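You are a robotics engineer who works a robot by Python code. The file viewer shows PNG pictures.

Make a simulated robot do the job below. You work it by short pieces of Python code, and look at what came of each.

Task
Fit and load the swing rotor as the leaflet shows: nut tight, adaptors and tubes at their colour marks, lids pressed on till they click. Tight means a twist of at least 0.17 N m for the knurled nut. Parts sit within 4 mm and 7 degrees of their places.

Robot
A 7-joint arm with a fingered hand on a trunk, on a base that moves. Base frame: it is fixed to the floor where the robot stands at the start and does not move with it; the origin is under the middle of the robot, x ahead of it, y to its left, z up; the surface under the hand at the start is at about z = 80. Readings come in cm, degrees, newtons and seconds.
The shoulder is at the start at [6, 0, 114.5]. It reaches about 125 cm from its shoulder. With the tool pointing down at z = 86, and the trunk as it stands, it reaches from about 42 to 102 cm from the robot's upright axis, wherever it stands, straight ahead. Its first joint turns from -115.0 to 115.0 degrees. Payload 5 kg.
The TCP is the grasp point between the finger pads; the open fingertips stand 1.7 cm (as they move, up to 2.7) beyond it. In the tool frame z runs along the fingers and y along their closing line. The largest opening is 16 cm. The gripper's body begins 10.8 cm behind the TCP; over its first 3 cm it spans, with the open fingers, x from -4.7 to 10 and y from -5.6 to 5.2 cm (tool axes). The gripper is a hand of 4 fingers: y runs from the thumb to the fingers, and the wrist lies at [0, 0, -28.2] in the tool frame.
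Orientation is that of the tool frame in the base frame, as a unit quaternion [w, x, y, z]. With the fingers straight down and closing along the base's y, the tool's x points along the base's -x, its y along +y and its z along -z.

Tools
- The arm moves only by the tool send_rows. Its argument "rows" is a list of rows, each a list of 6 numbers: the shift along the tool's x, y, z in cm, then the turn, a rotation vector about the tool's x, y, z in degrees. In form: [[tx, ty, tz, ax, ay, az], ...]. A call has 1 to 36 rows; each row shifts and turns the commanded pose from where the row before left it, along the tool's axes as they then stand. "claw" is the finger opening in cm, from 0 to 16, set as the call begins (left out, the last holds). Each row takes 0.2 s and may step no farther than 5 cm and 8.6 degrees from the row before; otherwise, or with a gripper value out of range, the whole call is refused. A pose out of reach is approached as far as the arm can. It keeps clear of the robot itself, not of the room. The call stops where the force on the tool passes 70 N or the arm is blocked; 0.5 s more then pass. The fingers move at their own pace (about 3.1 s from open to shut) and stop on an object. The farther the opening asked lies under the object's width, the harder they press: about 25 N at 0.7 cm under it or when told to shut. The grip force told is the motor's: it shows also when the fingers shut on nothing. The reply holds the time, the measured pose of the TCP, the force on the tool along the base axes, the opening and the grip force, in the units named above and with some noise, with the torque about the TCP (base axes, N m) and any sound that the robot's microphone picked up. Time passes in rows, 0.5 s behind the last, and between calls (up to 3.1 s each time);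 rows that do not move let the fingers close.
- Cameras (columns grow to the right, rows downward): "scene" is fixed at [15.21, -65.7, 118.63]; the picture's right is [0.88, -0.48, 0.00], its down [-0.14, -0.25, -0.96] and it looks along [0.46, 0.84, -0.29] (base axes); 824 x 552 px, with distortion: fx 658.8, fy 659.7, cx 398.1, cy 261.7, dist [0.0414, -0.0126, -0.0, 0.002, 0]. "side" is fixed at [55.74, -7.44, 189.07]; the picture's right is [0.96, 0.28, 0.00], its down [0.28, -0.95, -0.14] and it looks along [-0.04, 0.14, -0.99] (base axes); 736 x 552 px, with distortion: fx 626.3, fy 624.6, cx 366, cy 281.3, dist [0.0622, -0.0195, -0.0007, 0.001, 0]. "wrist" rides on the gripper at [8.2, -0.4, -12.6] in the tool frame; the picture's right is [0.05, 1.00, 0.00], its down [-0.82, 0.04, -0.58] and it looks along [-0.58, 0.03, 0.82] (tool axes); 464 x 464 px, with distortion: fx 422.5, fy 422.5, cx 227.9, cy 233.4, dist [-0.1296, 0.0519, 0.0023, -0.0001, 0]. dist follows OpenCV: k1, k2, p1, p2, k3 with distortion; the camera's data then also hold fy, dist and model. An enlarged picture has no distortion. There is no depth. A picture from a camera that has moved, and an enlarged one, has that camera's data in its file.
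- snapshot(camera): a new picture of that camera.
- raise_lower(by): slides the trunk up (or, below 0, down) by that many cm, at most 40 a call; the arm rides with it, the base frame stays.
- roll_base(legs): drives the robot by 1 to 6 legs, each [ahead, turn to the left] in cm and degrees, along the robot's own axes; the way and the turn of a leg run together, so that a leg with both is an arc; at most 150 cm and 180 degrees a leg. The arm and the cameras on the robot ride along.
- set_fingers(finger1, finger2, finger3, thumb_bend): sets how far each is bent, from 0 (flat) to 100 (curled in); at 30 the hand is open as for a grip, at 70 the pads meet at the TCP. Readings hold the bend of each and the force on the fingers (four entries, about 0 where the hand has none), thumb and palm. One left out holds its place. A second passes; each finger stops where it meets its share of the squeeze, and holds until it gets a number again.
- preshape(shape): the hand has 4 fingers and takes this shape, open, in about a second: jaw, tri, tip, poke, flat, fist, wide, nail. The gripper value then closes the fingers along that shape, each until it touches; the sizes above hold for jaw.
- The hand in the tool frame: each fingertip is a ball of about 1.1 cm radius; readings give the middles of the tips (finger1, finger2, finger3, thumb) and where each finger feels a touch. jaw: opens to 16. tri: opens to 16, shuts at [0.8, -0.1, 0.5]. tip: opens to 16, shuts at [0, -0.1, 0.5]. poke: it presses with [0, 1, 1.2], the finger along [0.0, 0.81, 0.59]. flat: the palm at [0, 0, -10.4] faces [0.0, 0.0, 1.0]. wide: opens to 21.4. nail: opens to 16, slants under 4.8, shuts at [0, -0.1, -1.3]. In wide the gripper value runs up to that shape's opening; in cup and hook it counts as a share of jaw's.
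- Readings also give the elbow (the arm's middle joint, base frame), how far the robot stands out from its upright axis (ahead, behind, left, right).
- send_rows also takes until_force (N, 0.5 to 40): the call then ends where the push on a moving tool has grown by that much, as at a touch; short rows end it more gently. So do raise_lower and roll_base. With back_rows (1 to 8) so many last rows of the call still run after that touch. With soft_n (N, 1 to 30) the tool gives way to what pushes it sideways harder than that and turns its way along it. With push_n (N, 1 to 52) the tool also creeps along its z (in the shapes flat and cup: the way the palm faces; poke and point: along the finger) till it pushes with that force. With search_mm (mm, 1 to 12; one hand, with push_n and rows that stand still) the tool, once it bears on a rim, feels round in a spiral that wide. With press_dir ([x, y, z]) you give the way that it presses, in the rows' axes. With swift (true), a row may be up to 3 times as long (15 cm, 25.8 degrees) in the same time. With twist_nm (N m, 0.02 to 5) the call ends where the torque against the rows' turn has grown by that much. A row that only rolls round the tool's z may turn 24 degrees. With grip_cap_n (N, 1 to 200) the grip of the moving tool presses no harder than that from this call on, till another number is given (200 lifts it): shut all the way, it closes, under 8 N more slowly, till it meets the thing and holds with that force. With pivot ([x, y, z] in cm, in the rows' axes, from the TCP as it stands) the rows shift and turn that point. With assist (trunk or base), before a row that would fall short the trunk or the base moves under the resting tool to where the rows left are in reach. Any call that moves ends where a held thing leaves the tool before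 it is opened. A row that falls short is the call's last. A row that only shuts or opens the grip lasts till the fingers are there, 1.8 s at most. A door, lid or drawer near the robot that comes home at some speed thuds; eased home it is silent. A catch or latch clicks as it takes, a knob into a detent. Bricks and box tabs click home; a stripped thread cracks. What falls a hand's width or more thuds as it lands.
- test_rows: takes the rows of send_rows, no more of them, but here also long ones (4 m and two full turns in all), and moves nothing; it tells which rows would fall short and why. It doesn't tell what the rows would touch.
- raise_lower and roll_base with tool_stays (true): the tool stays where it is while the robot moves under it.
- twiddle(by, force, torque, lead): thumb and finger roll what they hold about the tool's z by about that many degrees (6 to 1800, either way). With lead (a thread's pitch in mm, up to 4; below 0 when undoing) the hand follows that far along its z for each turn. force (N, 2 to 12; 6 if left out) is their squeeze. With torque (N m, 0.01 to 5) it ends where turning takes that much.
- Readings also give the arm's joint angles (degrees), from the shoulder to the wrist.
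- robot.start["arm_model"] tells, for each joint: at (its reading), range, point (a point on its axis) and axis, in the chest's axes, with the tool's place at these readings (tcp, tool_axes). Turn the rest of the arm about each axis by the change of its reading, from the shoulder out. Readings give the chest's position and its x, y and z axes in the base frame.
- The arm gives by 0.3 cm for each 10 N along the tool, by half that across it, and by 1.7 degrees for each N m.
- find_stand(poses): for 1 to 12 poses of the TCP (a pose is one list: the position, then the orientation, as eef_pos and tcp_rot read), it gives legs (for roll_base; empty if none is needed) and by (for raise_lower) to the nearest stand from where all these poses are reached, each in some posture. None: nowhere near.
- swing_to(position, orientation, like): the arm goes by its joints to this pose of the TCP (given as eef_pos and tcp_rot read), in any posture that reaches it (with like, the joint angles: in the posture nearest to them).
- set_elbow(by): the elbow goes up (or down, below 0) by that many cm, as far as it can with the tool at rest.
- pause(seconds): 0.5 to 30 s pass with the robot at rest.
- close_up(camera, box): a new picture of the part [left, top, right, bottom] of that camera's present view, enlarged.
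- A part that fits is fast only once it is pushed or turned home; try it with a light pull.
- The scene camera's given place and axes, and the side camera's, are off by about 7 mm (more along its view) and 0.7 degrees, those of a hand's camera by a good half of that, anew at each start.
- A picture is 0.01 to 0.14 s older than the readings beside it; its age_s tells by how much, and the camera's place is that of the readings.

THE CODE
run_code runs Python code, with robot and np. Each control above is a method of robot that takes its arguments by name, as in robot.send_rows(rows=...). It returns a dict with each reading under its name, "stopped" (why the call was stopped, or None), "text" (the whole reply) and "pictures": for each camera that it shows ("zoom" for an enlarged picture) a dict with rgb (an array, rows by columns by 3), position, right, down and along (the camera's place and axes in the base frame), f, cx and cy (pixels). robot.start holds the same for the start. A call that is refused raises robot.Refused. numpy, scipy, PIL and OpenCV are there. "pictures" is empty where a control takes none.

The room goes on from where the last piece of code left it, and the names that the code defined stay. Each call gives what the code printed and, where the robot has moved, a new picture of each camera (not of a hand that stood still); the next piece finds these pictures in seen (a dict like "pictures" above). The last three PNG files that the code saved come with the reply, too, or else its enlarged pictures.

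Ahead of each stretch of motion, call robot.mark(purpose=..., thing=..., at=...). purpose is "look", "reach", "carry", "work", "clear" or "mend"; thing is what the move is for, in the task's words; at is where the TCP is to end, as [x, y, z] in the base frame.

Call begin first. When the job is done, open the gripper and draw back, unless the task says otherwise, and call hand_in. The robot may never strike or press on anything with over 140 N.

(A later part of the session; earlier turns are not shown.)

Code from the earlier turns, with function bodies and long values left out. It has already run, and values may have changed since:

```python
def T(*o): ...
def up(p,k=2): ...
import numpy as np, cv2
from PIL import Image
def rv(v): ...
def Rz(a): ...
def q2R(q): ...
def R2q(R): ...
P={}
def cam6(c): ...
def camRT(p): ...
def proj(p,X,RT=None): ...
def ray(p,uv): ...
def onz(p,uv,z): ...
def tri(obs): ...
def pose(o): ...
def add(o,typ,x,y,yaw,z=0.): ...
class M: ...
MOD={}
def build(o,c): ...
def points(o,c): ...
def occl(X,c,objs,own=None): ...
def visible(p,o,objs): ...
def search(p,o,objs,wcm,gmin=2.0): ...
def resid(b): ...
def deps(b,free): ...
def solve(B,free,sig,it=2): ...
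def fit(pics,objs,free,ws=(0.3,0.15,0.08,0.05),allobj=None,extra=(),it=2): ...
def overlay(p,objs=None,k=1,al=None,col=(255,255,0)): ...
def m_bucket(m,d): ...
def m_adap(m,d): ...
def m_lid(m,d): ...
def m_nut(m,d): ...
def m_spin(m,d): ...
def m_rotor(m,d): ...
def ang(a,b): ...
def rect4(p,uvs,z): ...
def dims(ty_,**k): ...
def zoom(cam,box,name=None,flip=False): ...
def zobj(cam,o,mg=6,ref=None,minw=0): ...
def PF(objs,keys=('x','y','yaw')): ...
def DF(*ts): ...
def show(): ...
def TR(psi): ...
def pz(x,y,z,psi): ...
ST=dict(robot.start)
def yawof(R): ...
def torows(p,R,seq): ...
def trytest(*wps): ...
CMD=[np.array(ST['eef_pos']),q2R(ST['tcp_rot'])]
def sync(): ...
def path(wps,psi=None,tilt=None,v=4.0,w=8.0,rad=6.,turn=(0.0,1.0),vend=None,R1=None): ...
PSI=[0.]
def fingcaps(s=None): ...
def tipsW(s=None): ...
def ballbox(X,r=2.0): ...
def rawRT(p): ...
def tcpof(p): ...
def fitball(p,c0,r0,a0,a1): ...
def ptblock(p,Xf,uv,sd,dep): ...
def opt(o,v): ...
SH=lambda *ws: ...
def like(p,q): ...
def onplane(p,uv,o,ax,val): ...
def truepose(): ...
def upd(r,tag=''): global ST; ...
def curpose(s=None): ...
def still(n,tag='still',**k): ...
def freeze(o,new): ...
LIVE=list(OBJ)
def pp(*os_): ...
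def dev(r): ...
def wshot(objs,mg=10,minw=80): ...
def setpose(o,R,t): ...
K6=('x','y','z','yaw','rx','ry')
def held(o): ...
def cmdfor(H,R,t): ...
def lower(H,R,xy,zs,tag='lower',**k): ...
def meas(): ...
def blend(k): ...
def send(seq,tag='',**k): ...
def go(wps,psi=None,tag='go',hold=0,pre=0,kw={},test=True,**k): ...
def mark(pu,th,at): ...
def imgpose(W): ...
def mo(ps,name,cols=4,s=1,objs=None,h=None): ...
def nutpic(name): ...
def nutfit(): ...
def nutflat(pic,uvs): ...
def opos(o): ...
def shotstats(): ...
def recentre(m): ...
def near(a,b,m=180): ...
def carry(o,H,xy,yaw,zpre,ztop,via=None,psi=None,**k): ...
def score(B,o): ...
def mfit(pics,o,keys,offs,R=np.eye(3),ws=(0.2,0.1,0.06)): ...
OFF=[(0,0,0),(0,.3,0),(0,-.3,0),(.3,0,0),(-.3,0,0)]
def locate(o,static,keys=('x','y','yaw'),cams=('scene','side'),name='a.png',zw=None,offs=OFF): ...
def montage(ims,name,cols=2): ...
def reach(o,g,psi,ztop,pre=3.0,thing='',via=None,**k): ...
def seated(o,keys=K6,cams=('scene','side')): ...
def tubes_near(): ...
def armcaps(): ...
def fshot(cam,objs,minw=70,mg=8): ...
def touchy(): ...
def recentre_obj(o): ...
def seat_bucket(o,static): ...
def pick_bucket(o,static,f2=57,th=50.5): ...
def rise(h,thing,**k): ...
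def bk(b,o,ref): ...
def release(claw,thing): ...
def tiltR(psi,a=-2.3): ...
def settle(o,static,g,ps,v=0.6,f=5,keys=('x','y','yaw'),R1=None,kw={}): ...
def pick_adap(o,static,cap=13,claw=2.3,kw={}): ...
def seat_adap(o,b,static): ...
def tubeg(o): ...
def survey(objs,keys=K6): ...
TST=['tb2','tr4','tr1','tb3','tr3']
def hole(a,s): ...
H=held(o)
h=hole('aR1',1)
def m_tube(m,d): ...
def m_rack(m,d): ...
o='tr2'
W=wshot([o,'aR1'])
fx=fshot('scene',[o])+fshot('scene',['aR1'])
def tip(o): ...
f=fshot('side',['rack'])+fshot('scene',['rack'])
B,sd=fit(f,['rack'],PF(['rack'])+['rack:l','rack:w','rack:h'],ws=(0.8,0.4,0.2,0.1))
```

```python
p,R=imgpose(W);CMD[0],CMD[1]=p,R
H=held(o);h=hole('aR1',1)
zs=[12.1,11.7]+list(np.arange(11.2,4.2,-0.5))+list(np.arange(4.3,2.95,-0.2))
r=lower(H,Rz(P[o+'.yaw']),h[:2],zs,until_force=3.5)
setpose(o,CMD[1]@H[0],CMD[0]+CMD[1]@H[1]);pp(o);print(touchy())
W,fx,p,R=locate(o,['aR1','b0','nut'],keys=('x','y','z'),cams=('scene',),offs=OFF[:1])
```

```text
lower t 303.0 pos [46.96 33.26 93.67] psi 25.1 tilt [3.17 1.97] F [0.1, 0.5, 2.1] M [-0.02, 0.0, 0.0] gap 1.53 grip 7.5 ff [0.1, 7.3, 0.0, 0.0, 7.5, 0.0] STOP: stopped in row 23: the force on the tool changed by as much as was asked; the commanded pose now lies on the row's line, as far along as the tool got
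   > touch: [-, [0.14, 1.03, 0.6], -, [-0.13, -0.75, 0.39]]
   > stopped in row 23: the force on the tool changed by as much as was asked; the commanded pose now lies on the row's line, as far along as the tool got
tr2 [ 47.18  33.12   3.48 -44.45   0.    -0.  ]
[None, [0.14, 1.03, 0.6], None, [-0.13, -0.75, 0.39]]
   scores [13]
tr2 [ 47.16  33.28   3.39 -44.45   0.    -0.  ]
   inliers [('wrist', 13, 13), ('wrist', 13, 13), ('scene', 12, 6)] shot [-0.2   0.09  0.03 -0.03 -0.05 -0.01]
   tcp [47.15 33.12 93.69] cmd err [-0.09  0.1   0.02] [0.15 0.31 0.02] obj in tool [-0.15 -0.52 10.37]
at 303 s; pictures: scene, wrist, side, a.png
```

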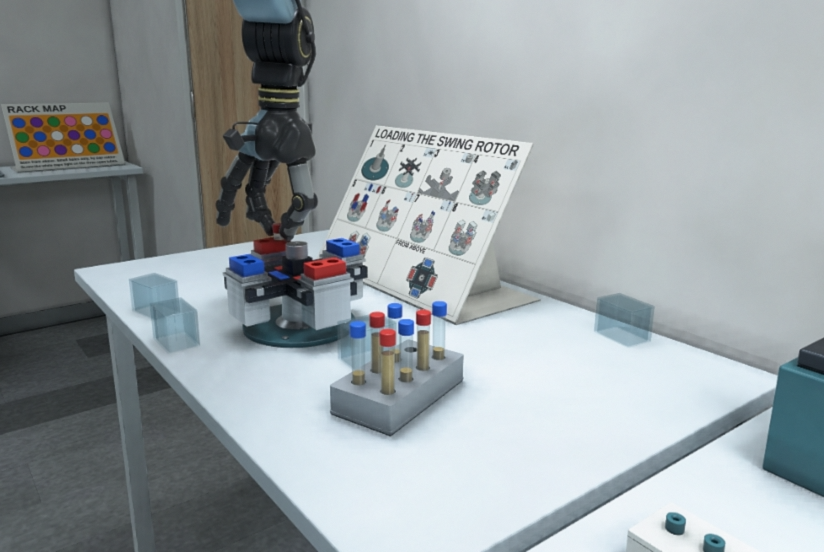

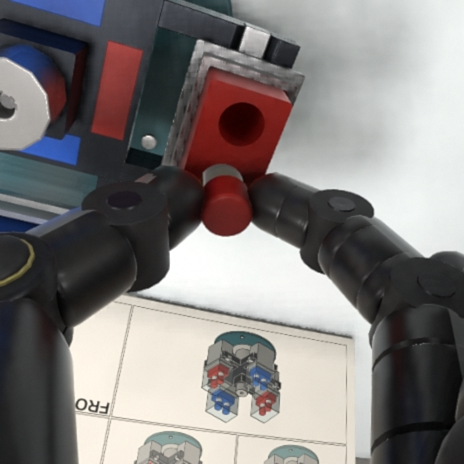

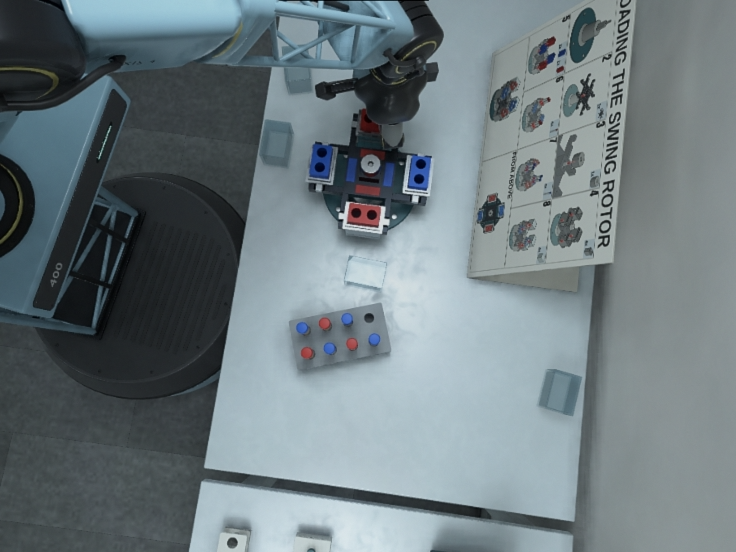

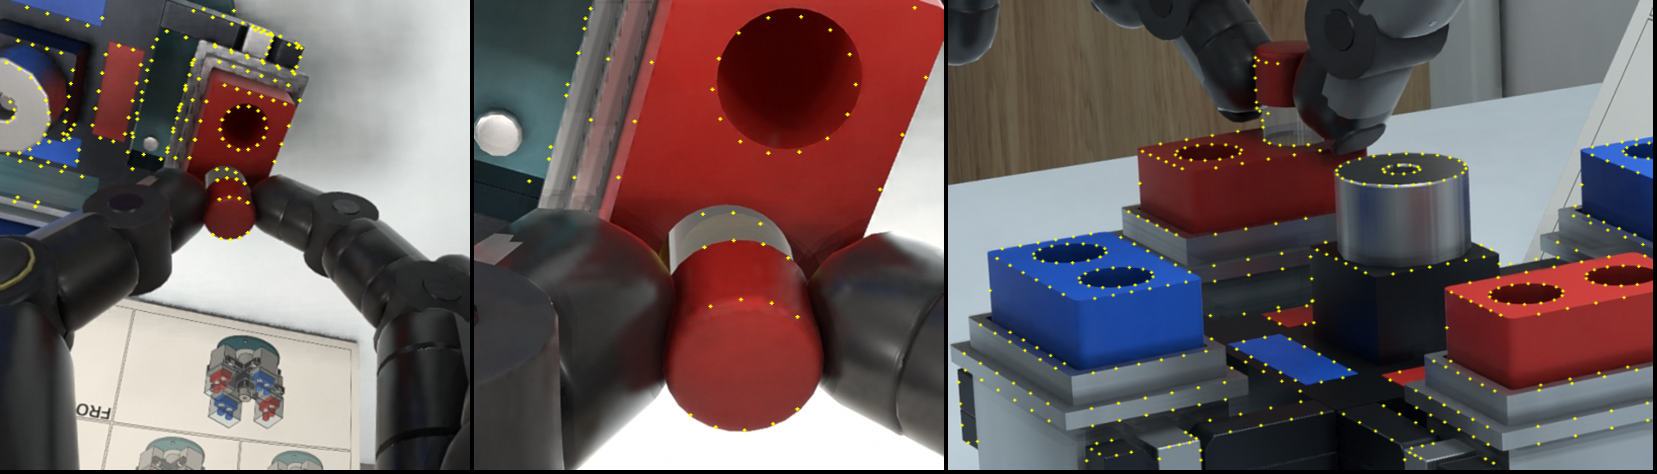

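```python
P['tr2.z']=3.6;P['tr2.x'],P['tr2.y']=h[:2]
release(2.9,'red tube')
o='tr4';g=tubeg(o)
r=reach(o,g,-14.5,99.0,2.6,'red tube',R1=tiltR(-14.5,-3),v=4,rad=3.5)
f=seated('tr2',keys=('x','y','z'));survey(['aR1'],keys=('x','y','yaw'));mo(f,'b.png',2,h=470)
W,fx,p,R=locate(o,['tb2','tr1','tb3','tr3','tb4','tb1'],keys=('x','y'),cams=('scene',));CMD[0],CMD[1]=p,R
```

```text
open t 304.5 pos [47.13 32.97 93.75] psi 25.1 tilt [3.17 1.98] F [0.6, -0.3, 0.8] M [0.01, 0.02, -0.03] gap 3.04 grip 0.1 ff [0.0, 0.1, 0.0, 0.1, 0.1, 0.0]  
   > mean force: [0.17, 0.1, 0.54]
    err [-0.08 -0.04  0.09] [0.19 0.38 0.05]
go[15] t 307.7 pos [52.25 -3.21 92.89] psi -14.5 tilt [ 2.68 -0.93] F [-0.2, 0.4, -0.4] M [-0.02, 0.01, -0.01] gap 3.05 grip 0.0 ff [0.0, 0.0, 0.1, 0.0, 0.0, 0.1]  
    err [-0.   -0.08 -0.01] [-0.18 -0.18  0.01]
tr2 [ 47.12  33.17   3.6  -44.45   0.    -0.  ]
   inliers [('scene', 37, 30), ('side', 35, 33)]
aR1 [45.94 32.92  3.4   9.55  0.    0.  ]
   scores [68, 36, 30, 26, 24]
tr4 [52.26 -3.09  0.    0.    0.    0.  ]
   inliers [('wrist', 51, 40), ('wrist', 51, 47), ('scene', 40, 37)] shot [ 0.02  0.01 -0.04  0.01  0.    0.01]
   tcp [52.24 -3.18 92.93] cmd err [-0.02 -0.05  0.02] [-0.15 -0.1  -0.01] obj in tool [ 0.05 -0.55 13.  ]
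at 308 s; pictures: scene, wrist, side, b.png, a.png
```

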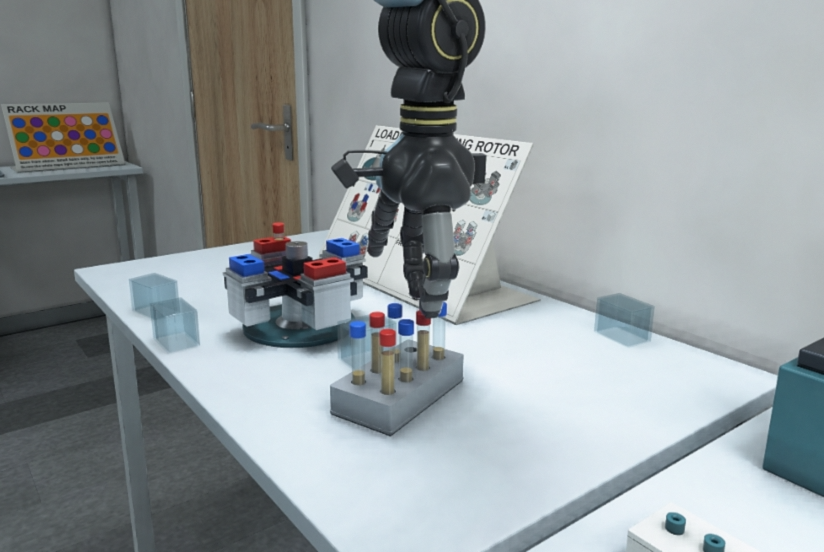

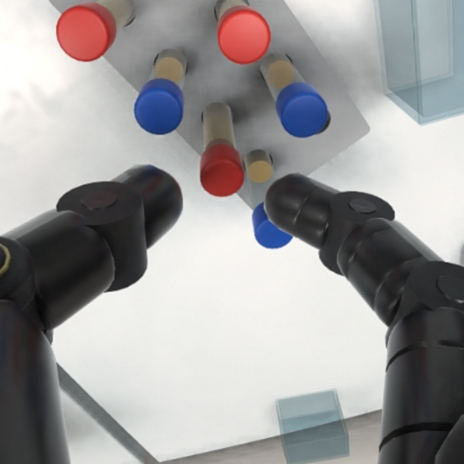

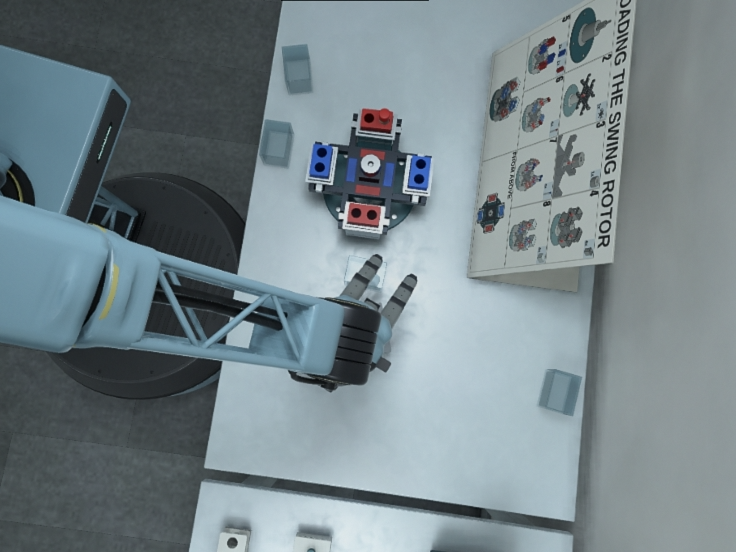

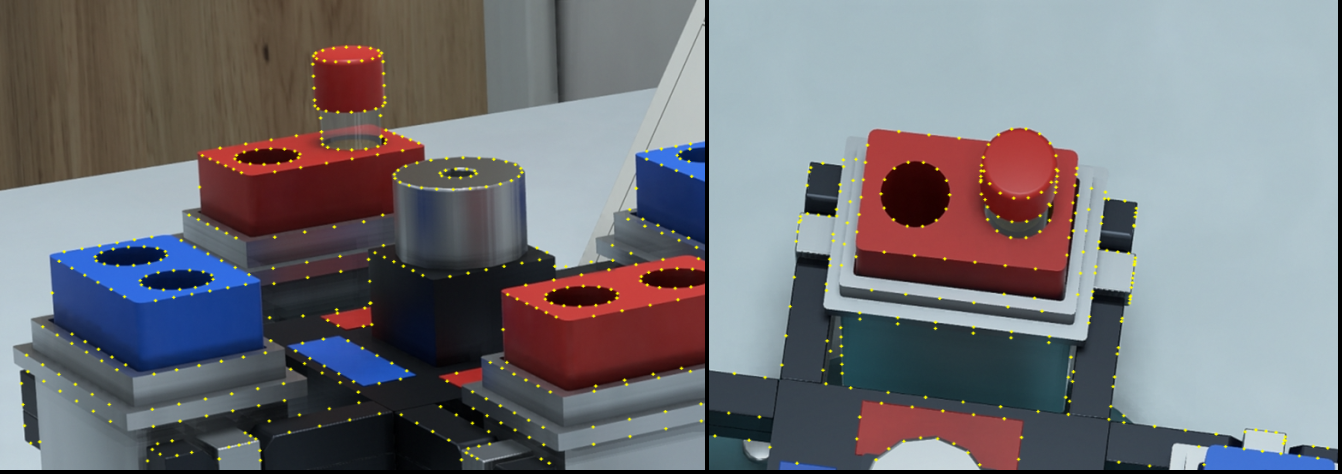

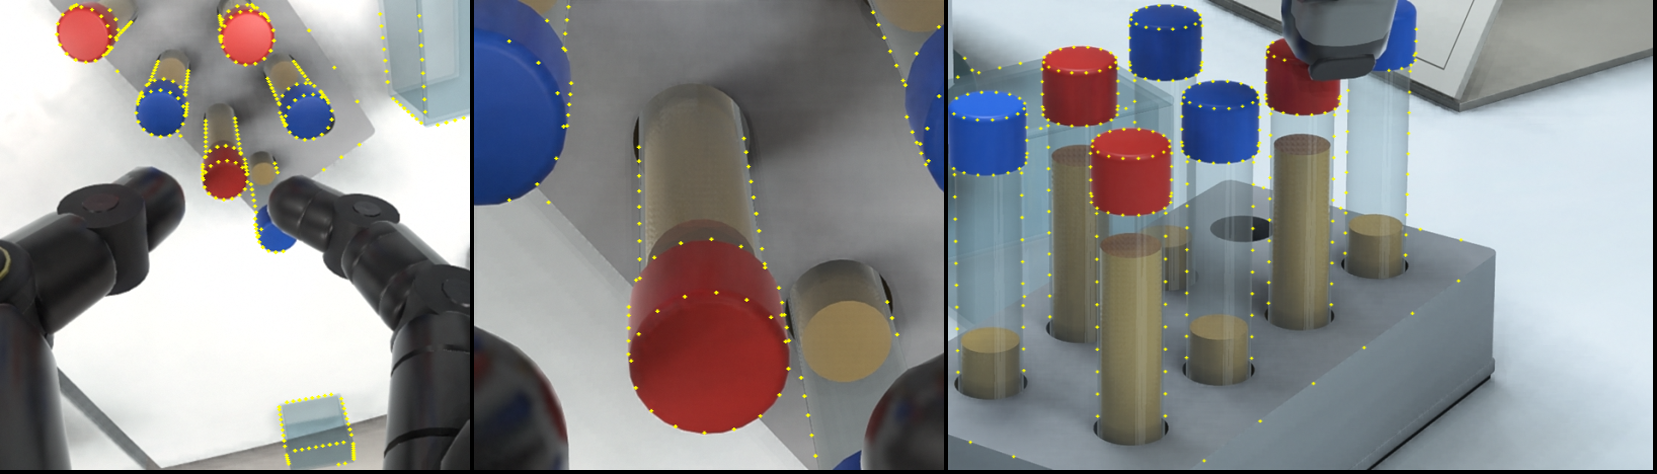

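```python
INRACK=['tb1','tr1','tb2','tr3','tb3','tr4','tb4']
def tpick(o,ps):
    st=[t for t in INRACK if t!=o]+['rack']
    settle(o,st,tubeg(o),ps,keys=('x','y'),R1=tiltR(ps,-3))
    still(2,'close',claw=0.9,grip_cap_n=8);tt=touchy()
    ff=ST['finger forces'];assert ff[1]>4.5 and ff[4]>4.5 and 1.35<ST['finger_gap']<1.75 and max(ff[0],ff[2])<0.5,'grip'
    W,fx,p,R=locate(o,st,keys=('x','y','z'),cams=('scene',),offs=OFF[:1],name=None);CMD[0],CMD[1]=p,R
    assert abs(P[o+'.z'])<0.25
    INRACK.remove(o)
def tcarry(o,a,s,ps,ztop=15.5,via=None,**k):
    H=held(o);h=hole(a,s);mark('carry',('red' if o[1]=='r' else 'blue')+' tube',[h[0],h[1],P['table']+3.6+10.3])
    k.setdefault('turn',(0.2,0.85))
    carry(o,H,h[:2],P[o+'.yaw']+ps-PSI[0],12.1,ztop,v=3.2,rad=4.5,via=via,**k)
    return tmeas(o,a,s)
def tmeas(o,a,s):
    b={'aR1':'b0','aR2':'b2','aB1':'b1','aB2':'b3'}[a]
    W=wshot([o,a]);fx=fshot('scene',[o])+fshot('scene',[a]);st=[a,b,'nut']
    fit(W,st+['rotor']+[x for x in('aR1','aR2','aB1','aB2') if x!=a],SH(W),ws=(0.25,0.12))
    B,sd=fit(W+fx,[o]+st,PF([o],K6)+SH(W),ws=(0.3,0.15,0.08,0.05));pp(o)
    print([(b['p']['cam'],b['o'],b['nv'],int((abs(resid(b))<0.04).sum())) for b in B if b['o'] in(o,a)])
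    mo(W+fx[:1],'a.png',4,h=470);p,R=imgpose(W);print('tip-hole',tip(o)-hole(a,s),'cmd err',p-CMD[0]);CMD[0],CMD[1]=p,R
    return W,fx
tpick('tr4',-14.5)
W,fx=tcarry('tr4','aR1',-1,0.)
```

```text
go[7] t 309.7 pos [52.19 -2.96 90.43] psi -14.5 tilt [ 2.96 -0.42] F [0.3, 0.5, -0.3] M [0.02, -0.02, 0.0] gap 3.05 grip 0.0 ff [0.0, 0.0, 0.0, 0.0, 0.0, 0.1]  
    err [-0.04  0.13  0.04] [-0.01  0.3   0.07]
   scores [54]
tr4 [52.26 -3.09  0.    0.    0.    0.  ]
   inliers [('wrist', 51, 44), ('wrist', 51, 48), ('scene', 23, 19)] shot [-0.03  0.02  0.1  -0.01 -0.04 -0.  ]
   tcp [52.25 -3.01 90.36] cmd err [0.01 0.02 0.04] [ 0.03  0.21 -0.06] obj in tool [-0.09 -0.61 10.42]
close t 311.2 pos [52.19 -2.96 90.43] psi -14.5 tilt [ 2.96 -0.42] F [0.1, -0.1, -0.5] M [-0.02, 0.03, 0.03] gap 1.56 grip 8.4 ff [0.0, 6.9, 0.0, 0.0, 7.1, 0.1]  
   > mean force: [0.01, -0.09, 0.24]
   > touch: [-, [-0.12, 0.93, 0.45], -, [0.04, -0.96, 0.48]]
    err [-0.03  0.05 -0.01] [-0.04 -0.03  0.1 ]
   scores [32]
tr4 [52.28 -3.01  0.11  0.    0.    0.  ]
   inliers [('wrist', 28, 24), ('wrist', 28, 27), ('scene', 19, 18)] shot [-0.04  0.03  0.1  -0.01 -0.01  0.01]
   tcp [52.26 -3.02 90.37] cmd err [ 0.02 -0.02  0.01] [ 0.03  0.   -0.04] obj in tool [-0.07 -0.52 10.33]
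go[20] t 315.6 pos [ 44.44  32.74 102.43] psi -0.0 tilt [3.13 0.14] F [0.2, 0.1, 0.1] M [-0.01, 0.01, 0.0] gap 1.56 grip 8.0 ff [0.1, 6.9, 0.1, 0.0, 7.1, 0.0]  
   > touch: [-, [-0.17, 0.9, 0.57], -, [0.03, -0.92, 0.47]]
    err [-0.12  0.02 -0.02] [ 0.15 -0.14  0.03]
tr4 [44.69 32.62 12.17 14.51 -0.73 -0.13]
[('wrist', 'tr4', 45, 36), ('wrist', 'aR1', 30, 30), ('wrist', 'tr4', 45, 43), ('wrist', 'aR1', 17, 17), ('wrist', 'tr4', 35, 35), ('wrist', 'aR1', 30, 30), ('scene', 'tr4', 34, 22), ('scene', 'aR1', 43, 41), ('scene', 'tr4', 9, 8), ('scene', 'aR1', 46, 44)]
tip-hole [-0.03 -0.08  0.95] cmd err [-0.   -0.03  0.04]
at 316 s; pictures: scene, wrist, side, a.png
```

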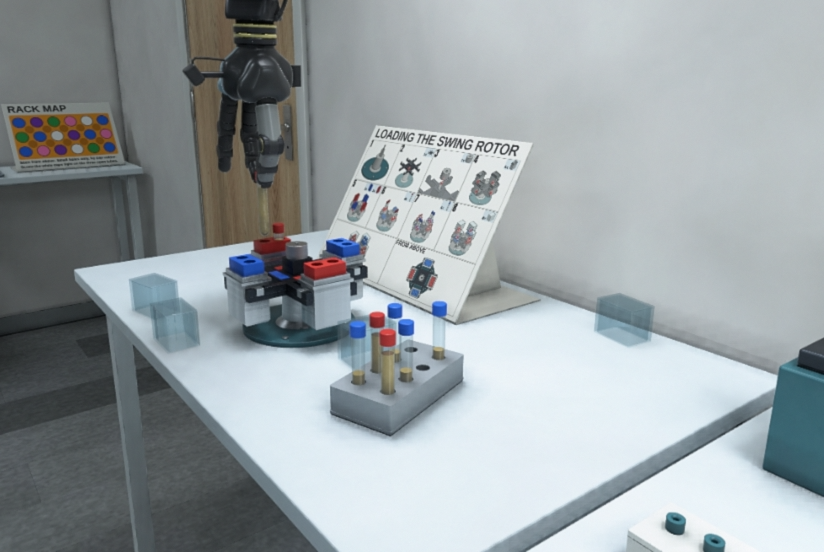

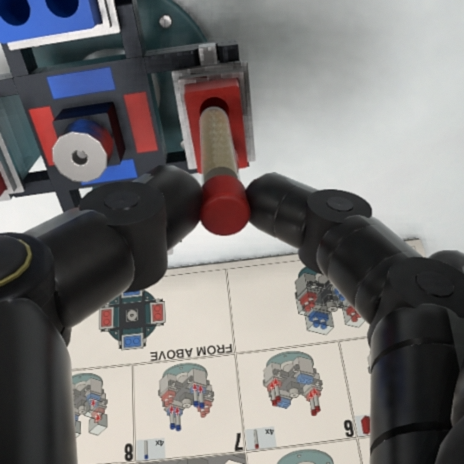

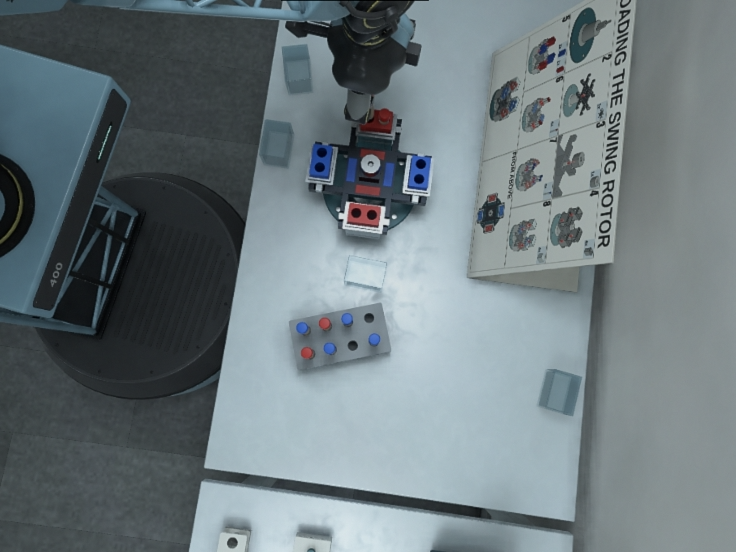

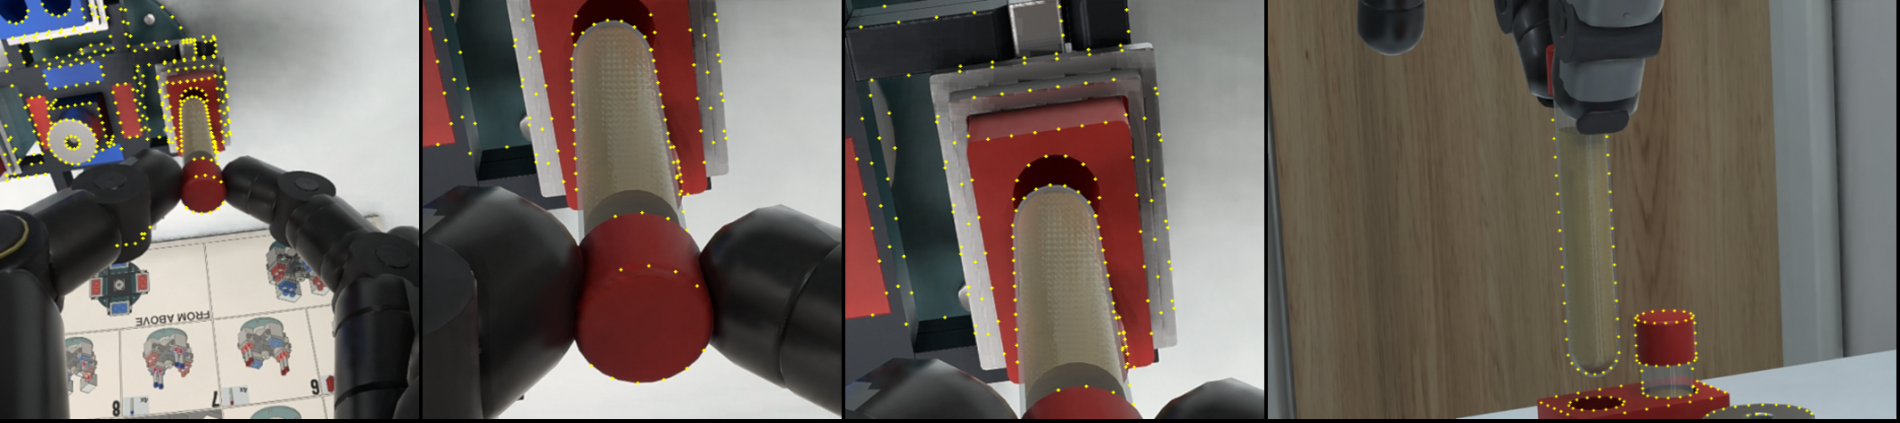

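```python
def tseat(o,a,s):
    H=held(o);h=hole(a,s);z0=P[o+'.z']
    zs=[z0-0.2,11.6]+list(np.arange(11.1,4.3,-0.5))+list(np.arange(4.3,3.05,-0.2))
    r=lower(H,Rz(P[o+'.yaw']),h[:2],zs,until_force=3.2)
    setpose(o,CMD[1]@H[0],CMD[0]+CMD[1]@H[1]);pp(o);tt=touchy()
    assert 3.1<P[o+'.z']<3.85,'depth'
    assert max(ST['finger forces'][0],ST['finger forces'][2])<0.5
    P[o+'.z']=3.6;P[o+'.x'],P[o+'.y']=h[:2];P[o+'.rx']=P[o+'.ry']=0.
def tnext(prev,o,ps,ztop=99.,via=None,**k):
    release(2.9,('red' if prev[1]=='r' else 'blue')+' tube')
    reach(o,tubeg(o),ps,ztop,2.6,('red' if o[1]=='r' else 'blue')+' tube',via=via,R1=tiltR(ps,-3),v=4,rad=3.5,**k)
    f=seated(prev,keys=('x','y','z'));mo(f,'b.png',2,h=470)
    W,fx,p,R=locate(o,[t for t in INRACK if t!=o]+['rack'],keys=('x','y'),cams=('scene',));CMD[0],CMD[1]=p,R
tseat('tr4','aR1',-1)
tnext('tr4','tr1',69.5)
```

```text
lower t 320.7 pos [44.63 32.69 93.86] psi -0.0 tilt [3.87 0.28] F [0.6, -0.2, 1.9] M [0.0, 0.01, 0.0] gap 1.55 grip 8.0 ff [0.1, 7.3, 0.0, 0.0, 7.6, 0.0] STOP: stopped in row 23: the force on the tool changed by as much as was asked; the commanded pose now lies on the row's line, as far along as the tool got
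   > touch: [-, [-0.09, 0.86, 0.43], -, [0.01, -0.93, 0.34]]
   > stopped in row 23: the force on the tool changed by as much as was asked; the commanded pose now lies on the row's line, as far along as the tool got
tr4 [44.71 32.71  3.62 14.51  0.   -0.  ]
open t 322.2 pos [44.63 32.71 93.81] psi -0.0 tilt [3.88 0.29] F [0.1, -0.2, -0.1] M [-0.01, 0.0, 0.0] gap 3.03 grip 0.0 ff [0.0, 0.0, 0.0, 0.1, 0.0, 0.1]  
   > mean force: [0.07, -0.03, 0.7]
    err [-0.1   0.11 -0.05] [0.   0.17 0.  ]
go[16] t 325.6 pos [47.05 -1.31 92.86] psi 69.7 tilt [1.07 2.95] F [-0.4, -1.1, -0.6] M [-0.05, 0.02, -0.02] gap 3.07 grip 0.0 ff [0.1, 0.0, 0.1, 0.0, 0.1, 0.0]  
    err [-0.08 -0.15 -0.05] [0.09 0.12 0.21]
tr4 [44.65 32.84  3.44 14.51  0.    0.  ]
   inliers [('side', 33, 32)]
   scores [71, 69, 49, 13, 11]
tr1 [47.21 -1.2   0.    0.    0.    0.  ]
   inliers [('wrist', 51, 39), ('wrist', 51, 47), ('scene', 44, 40)] shot [-0.14  0.04  0.03 -0.01 -0.05 -0.01]
   tcp [47.22 -1.3  92.85] cmd err [ 0.04 -0.02 -0.04] [-0.01  0.04  0.11] obj in tool [-0.1  -0.66 12.92]
at 326 s; pictures: scene, wrist, side, b.png, a.png
```

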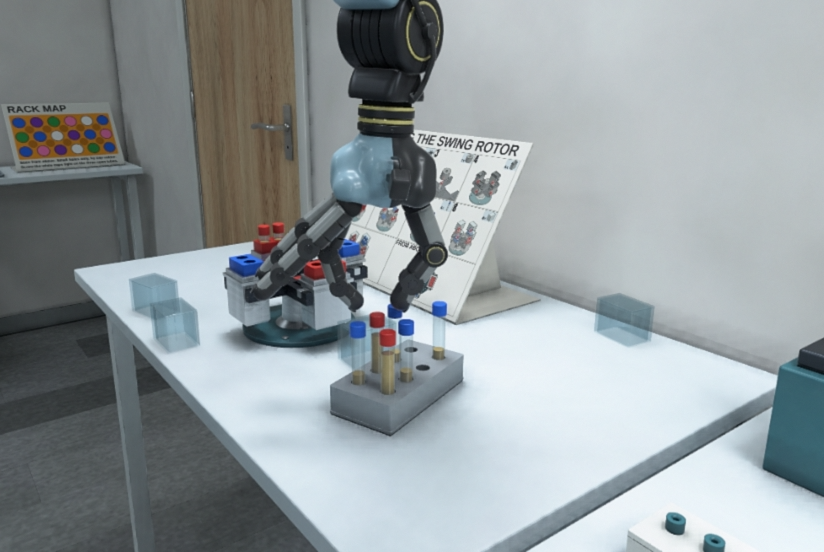

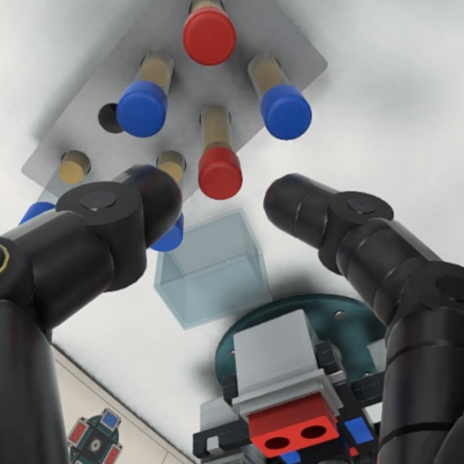

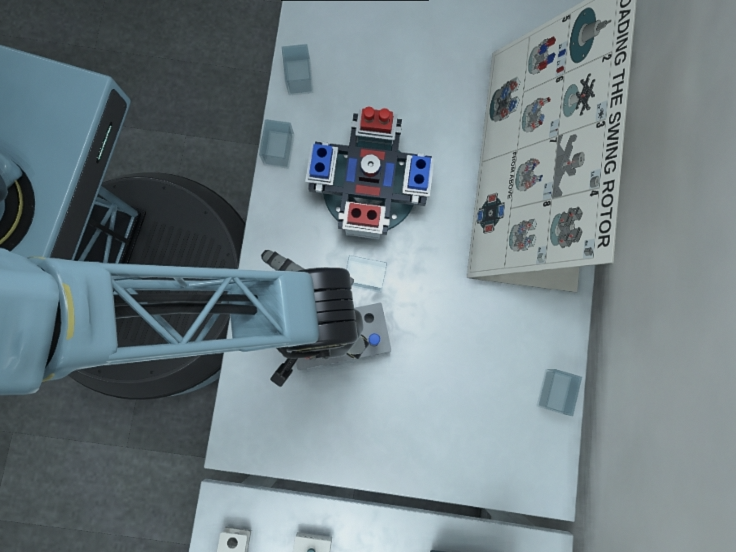

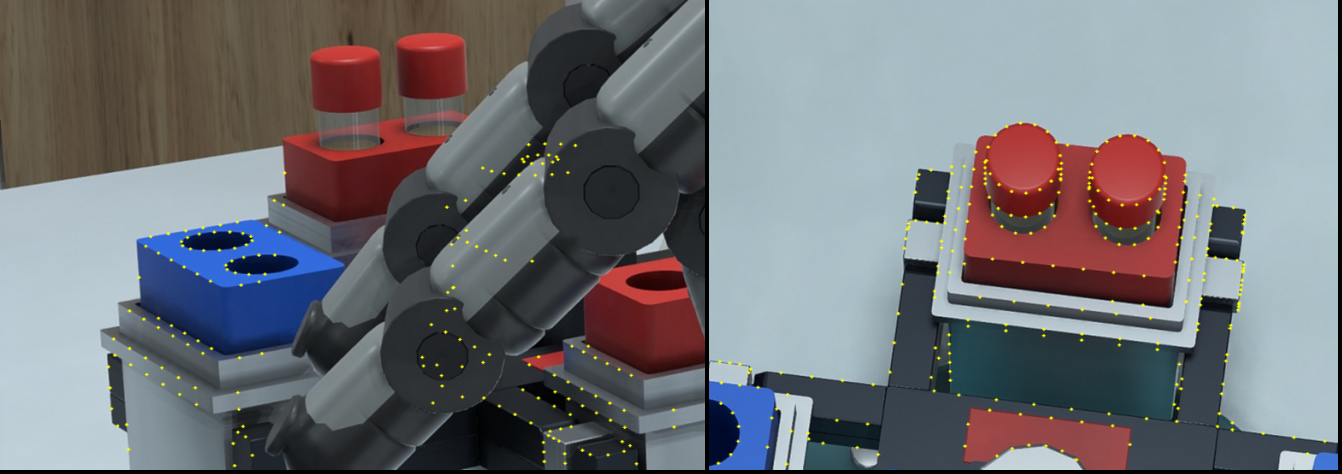

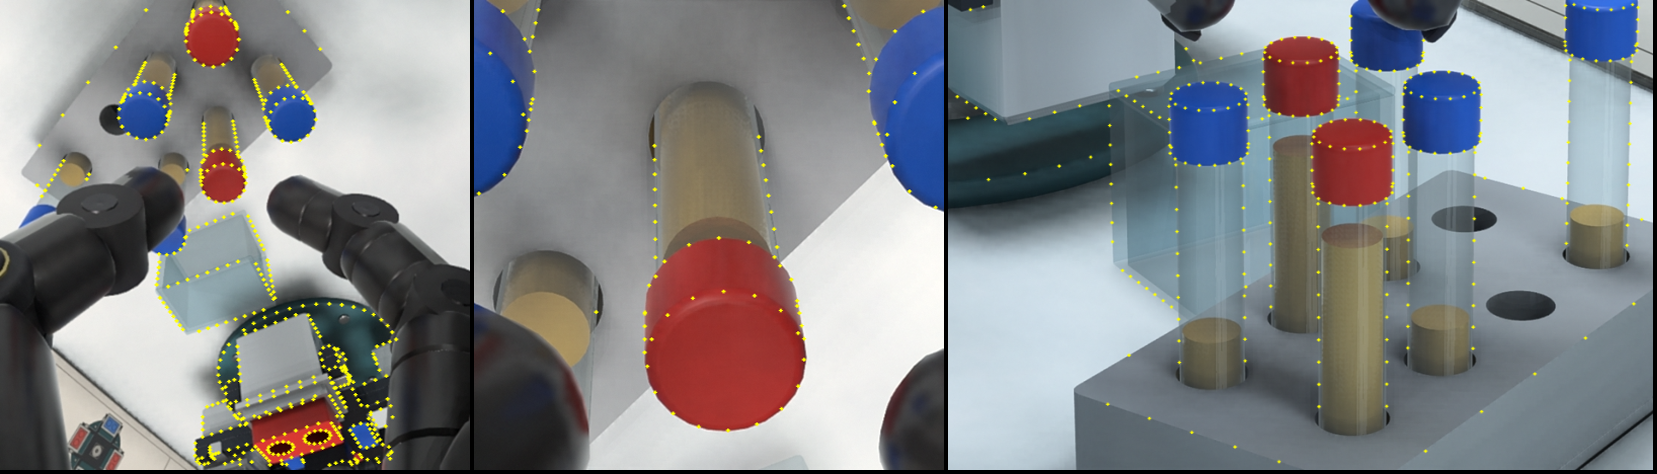

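```python
P['tr4.z']=3.6;P['tr4.x'],P['tr4.y']=44.67,32.77
tpick('tr1',69.5)
W,fx=tcarry('tr1','aR2',1,17.8,ztop=14.0)
```

```text
go[7] t 327.4 pos [47.19 -1.13 90.32] psi 69.2 tilt [1.09 2.92] F [-0.6, 0.6, -0.4] M [0.04, 0.02, -0.03] gap 3.07 grip 0.1 ff [0.1, 0.1, 0.0, 0.0, 0.0, 0.0]  
    err [ 0.02 -0.03  0.02] [ 0.06  0.03 -0.33]
   scores [73]
tr1 [47.21 -1.21  0.    0.    0.    0.  ]
   inliers [('wrist', 51, 43), ('wrist', 51, 46), ('scene', 44, 41)] shot [-0.06  0.04 -0.03  0.01 -0.03 -0.01]
   tcp [47.26 -1.15 90.36] cmd err [0.04 0.06 0.05] [-0.02  0.07 -0.16] obj in tool [ 0.07 -0.54 10.43]
close t 328.9 pos [47.18 -1.14 90.33] psi 69.2 tilt [1.07 2.91] F [-0.2, 0.2, -0.9] M [0.02, 0.02, 0.0] gap 1.52 grip 8.2 ff [0.0, 5.9, 0.0, 0.0, 5.9, 0.1]  
   > mean force: [0.1, 0.0, -0.03]
   > touch: [-, [0.09, 0.94, 0.46], -, [0.08, -0.89, 0.44]]
    err [-0.03 -0.09 -0.02] [ 0.04 -0.06 -0.04]
   scores [35]
tr1 [47.2  -1.21  0.03  0.    0.    0.  ]
   inliers [('wrist', 30, 23), ('wrist', 30, 27), ('scene', 24, 23)] shot [-0.07  0.03 -0.04  0.01 -0.02 -0.01]
   tcp [47.26 -1.16 90.37] cmd err [0.01 0.02 0.02] [-0.03  0.03  0.02] obj in tool [ 0.06 -0.52 10.41]
go[14] t 332.1 pos [ 49.43  17.35 102.52] psi 18.3 tilt [3.   0.73] F [-1.3, 0.2, -0.6] M [0.02, 0.0, 0.03] gap 1.56 grip 7.6 ff [0.0, 6.1, 0.0, 0.1, 6.2, 0.0]  
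   > touch: [-, [0.1, 0.86, 0.5], -, [0.03, -0.83, 0.42]]
    err [-0.19 -0.02  0.03] [ 0.04 -0.29  0.47]
tr1 [ 49.49  17.36  12.12 -51.21   0.23  -0.26]
[('wrist', 'tr1', 47, 38), ('wrist', 'aR2', 43, 35), ('wrist', 'tr1', 47, 45), ('wrist', 'aR2', 14, 14), ('wrist', 'tr1', 21, 21), ('wrist', 'aR2', 43, 43), ('scene', 'tr1', 47, 39), ('scene', 'aR2', 21, 21), ('scene', 'tr1', 8, 8), ('scene', 'aR2', 53, 50)]
tip-hole [-0.11  0.01  0.9 ] cmd err [-0.08 -0.04  0.01]
at 332 s; pictures: scene, wrist, side, a.png
```

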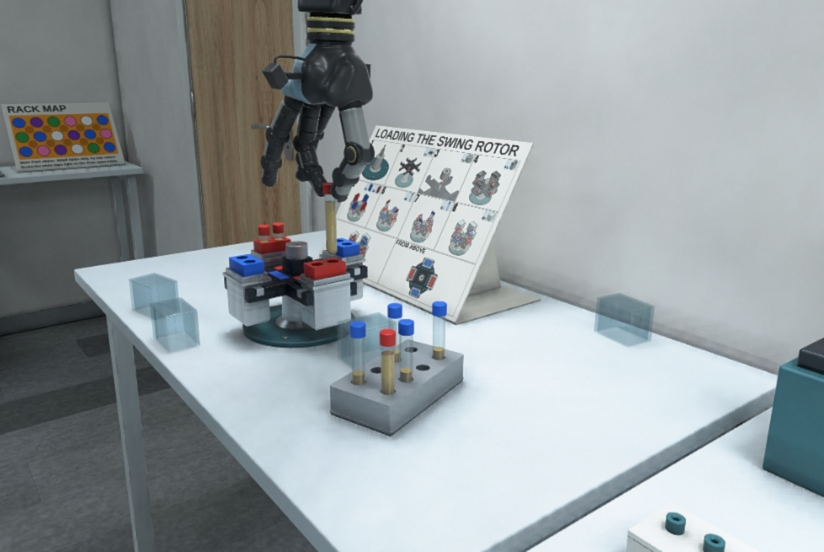

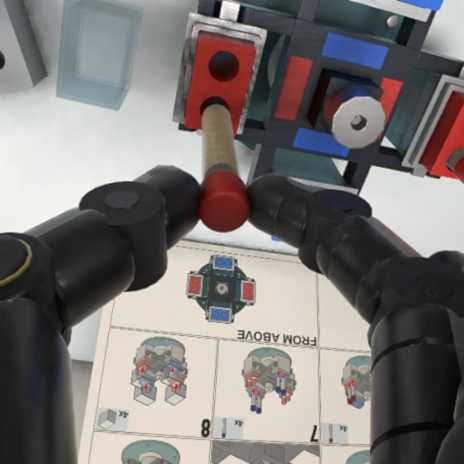

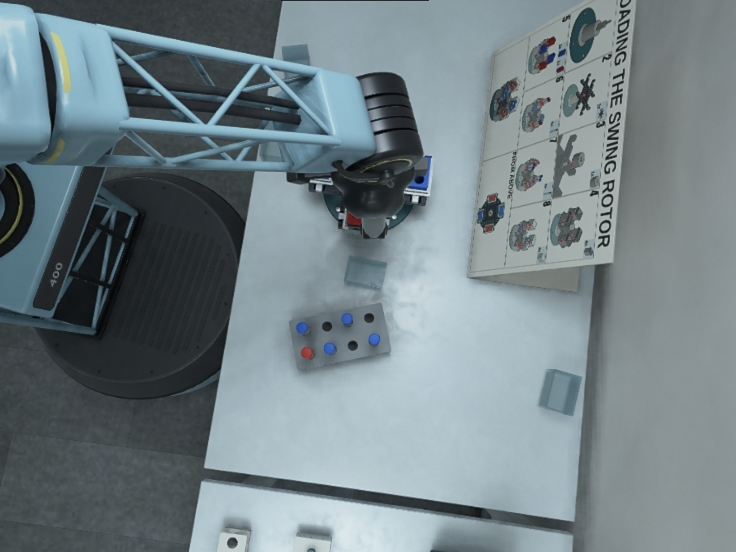

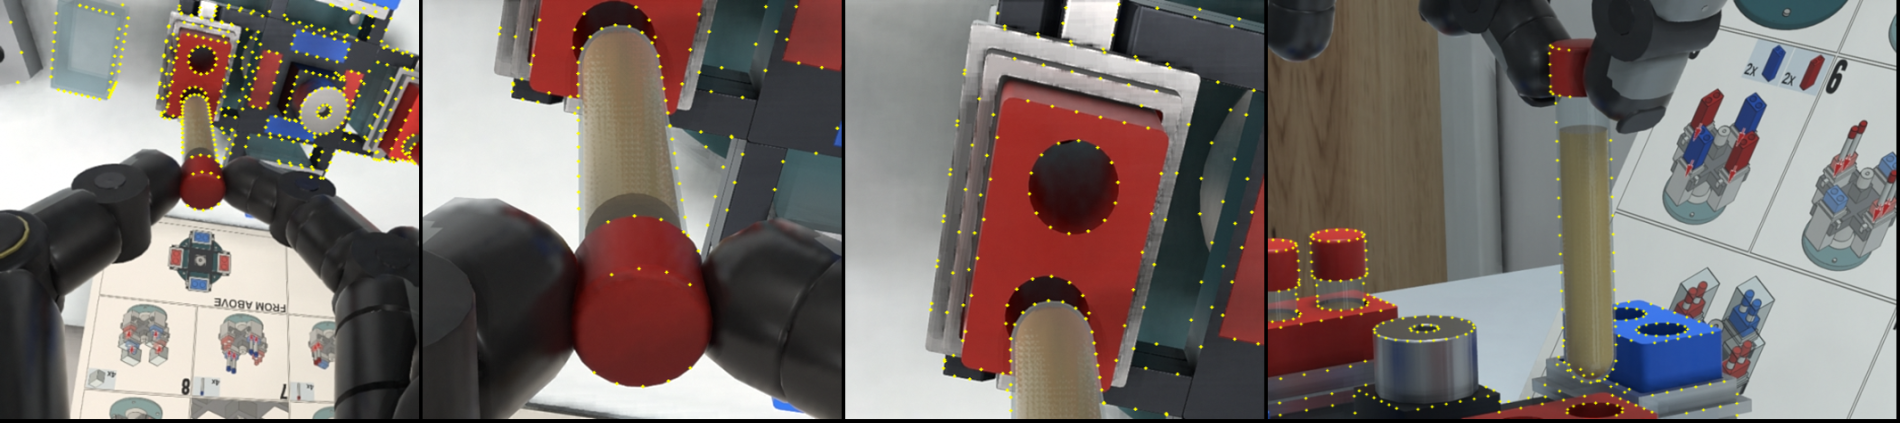

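```python
p1=zoom('wrist',[185,30,265,130]);im=p1['rgb'].astype(float);Image.fromarray(np.clip((im/255)**0.5*255,0,255).astype(np.uint8)).resize((700,875)).save('a.png')
p2=zoom('scene',[295,240,360,290],'b.png')
```

```text
at 332 s; pictures: a.png, b.png
```

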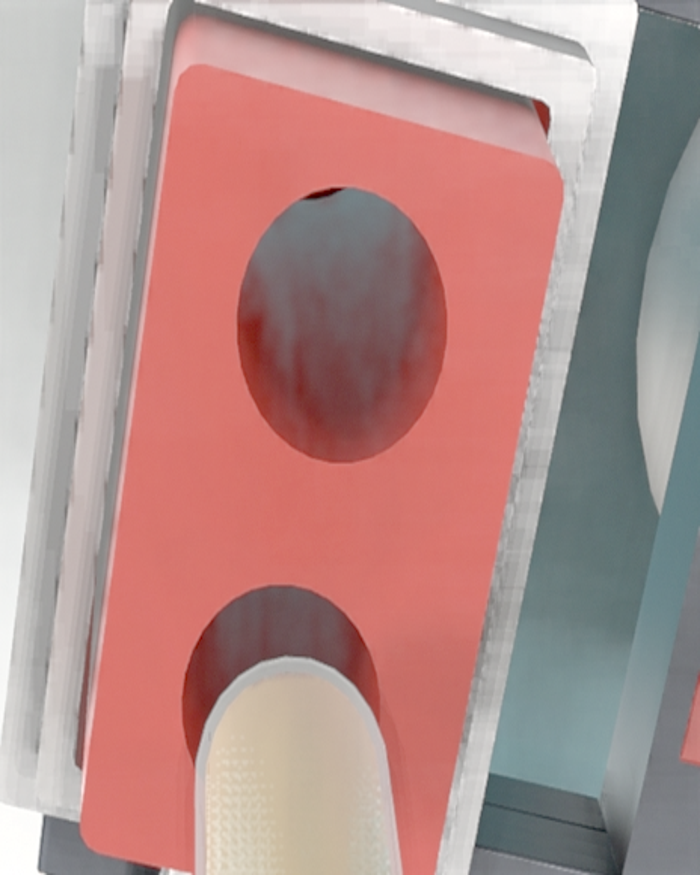

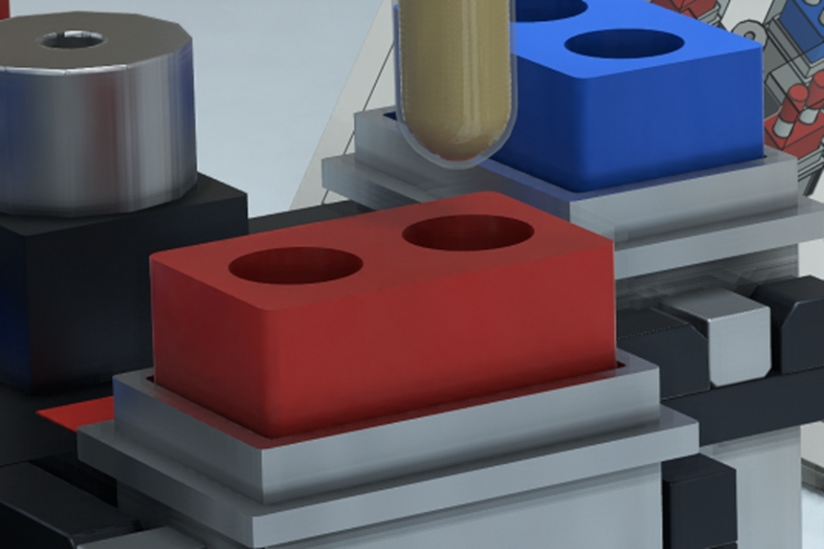

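```python
tseat('tr1','aR2',1)
tnext('tr1','tr3',69.5,ztop=98.5)
```

```text
lower t 337.2 pos [49.71 17.27 93.83] psi 17.7 tilt [2.56 0.92] F [-0.4, -0.1, 0.0] M [0.03, 0.03, -0.02] gap 1.59 grip 8.9 ff [0.1, 6.9, 0.0, 0.0, 6.8, 0.0] STOP: stopped in row 23: the force on the tool changed by as much as was asked; the commanded pose now lies on the row's line, as far along as the tool got
   > touch: [-, [0.13, 0.89, 0.44], -, [0.01, -0.8, 0.45]]
   > stopped in row 23: the force on the tool changed by as much as was asked; the commanded pose now lies on the row's line, as far along as the tool got
tr1 [ 49.6   17.35   3.52 -51.21   0.    -0.  ]
open t 338.7 pos [49.72 17.26 93.81] psi 17.7 tilt [2.54 0.92] F [-0.1, 0.6, -0.3] M [-0.01, 0.02, 0.01] gap 2.91 grip 0.0 ff [0.0, 0.0, 0.1, 0.1, 0.0, 0.0]  
   > mean force: [-0.14, -0.15, 0.49]
    err [ 0.06 -0.03 -0.02] [-0.16  0.01 -0.53]
go[13] t 341.8 pos [45.74 -6.43 92.85] psi 69.4 tilt [1.25 3.13] F [-0.2, -0.2, -0.4] M [0.03, 0.03, 0.01] gap 2.84 grip 0.0 ff [0.0, 0.0, 0.1, 0.0, 0.1, 0.0]  
    err [-0.14 -0.01 -0.11] [ 0.18  0.29 -0.03]
tr1 [ 49.66  17.3    4.09 -51.21   0.     0.  ]
   inliers [('side', 34, 33)]
   scores [73, 55, 51, 14, 12]
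tr3 [45.87 -6.42  0.    0.    0.    0.  ]
   inliers [('wrist', 51, 35), ('wrist', 51, 41), ('scene', 54, 49)] shot [-0.1   0.04  0.02 -0.01 -0.03 -0.03]
   tcp [45.85 -6.42 92.85] cmd err [ 0.04  0.02 -0.01] [ 0.13  0.16 -0.08] obj in tool [ 0.02 -0.76 12.91]
at 342 s; pictures: scene, wrist, side, b.png, a.png
```

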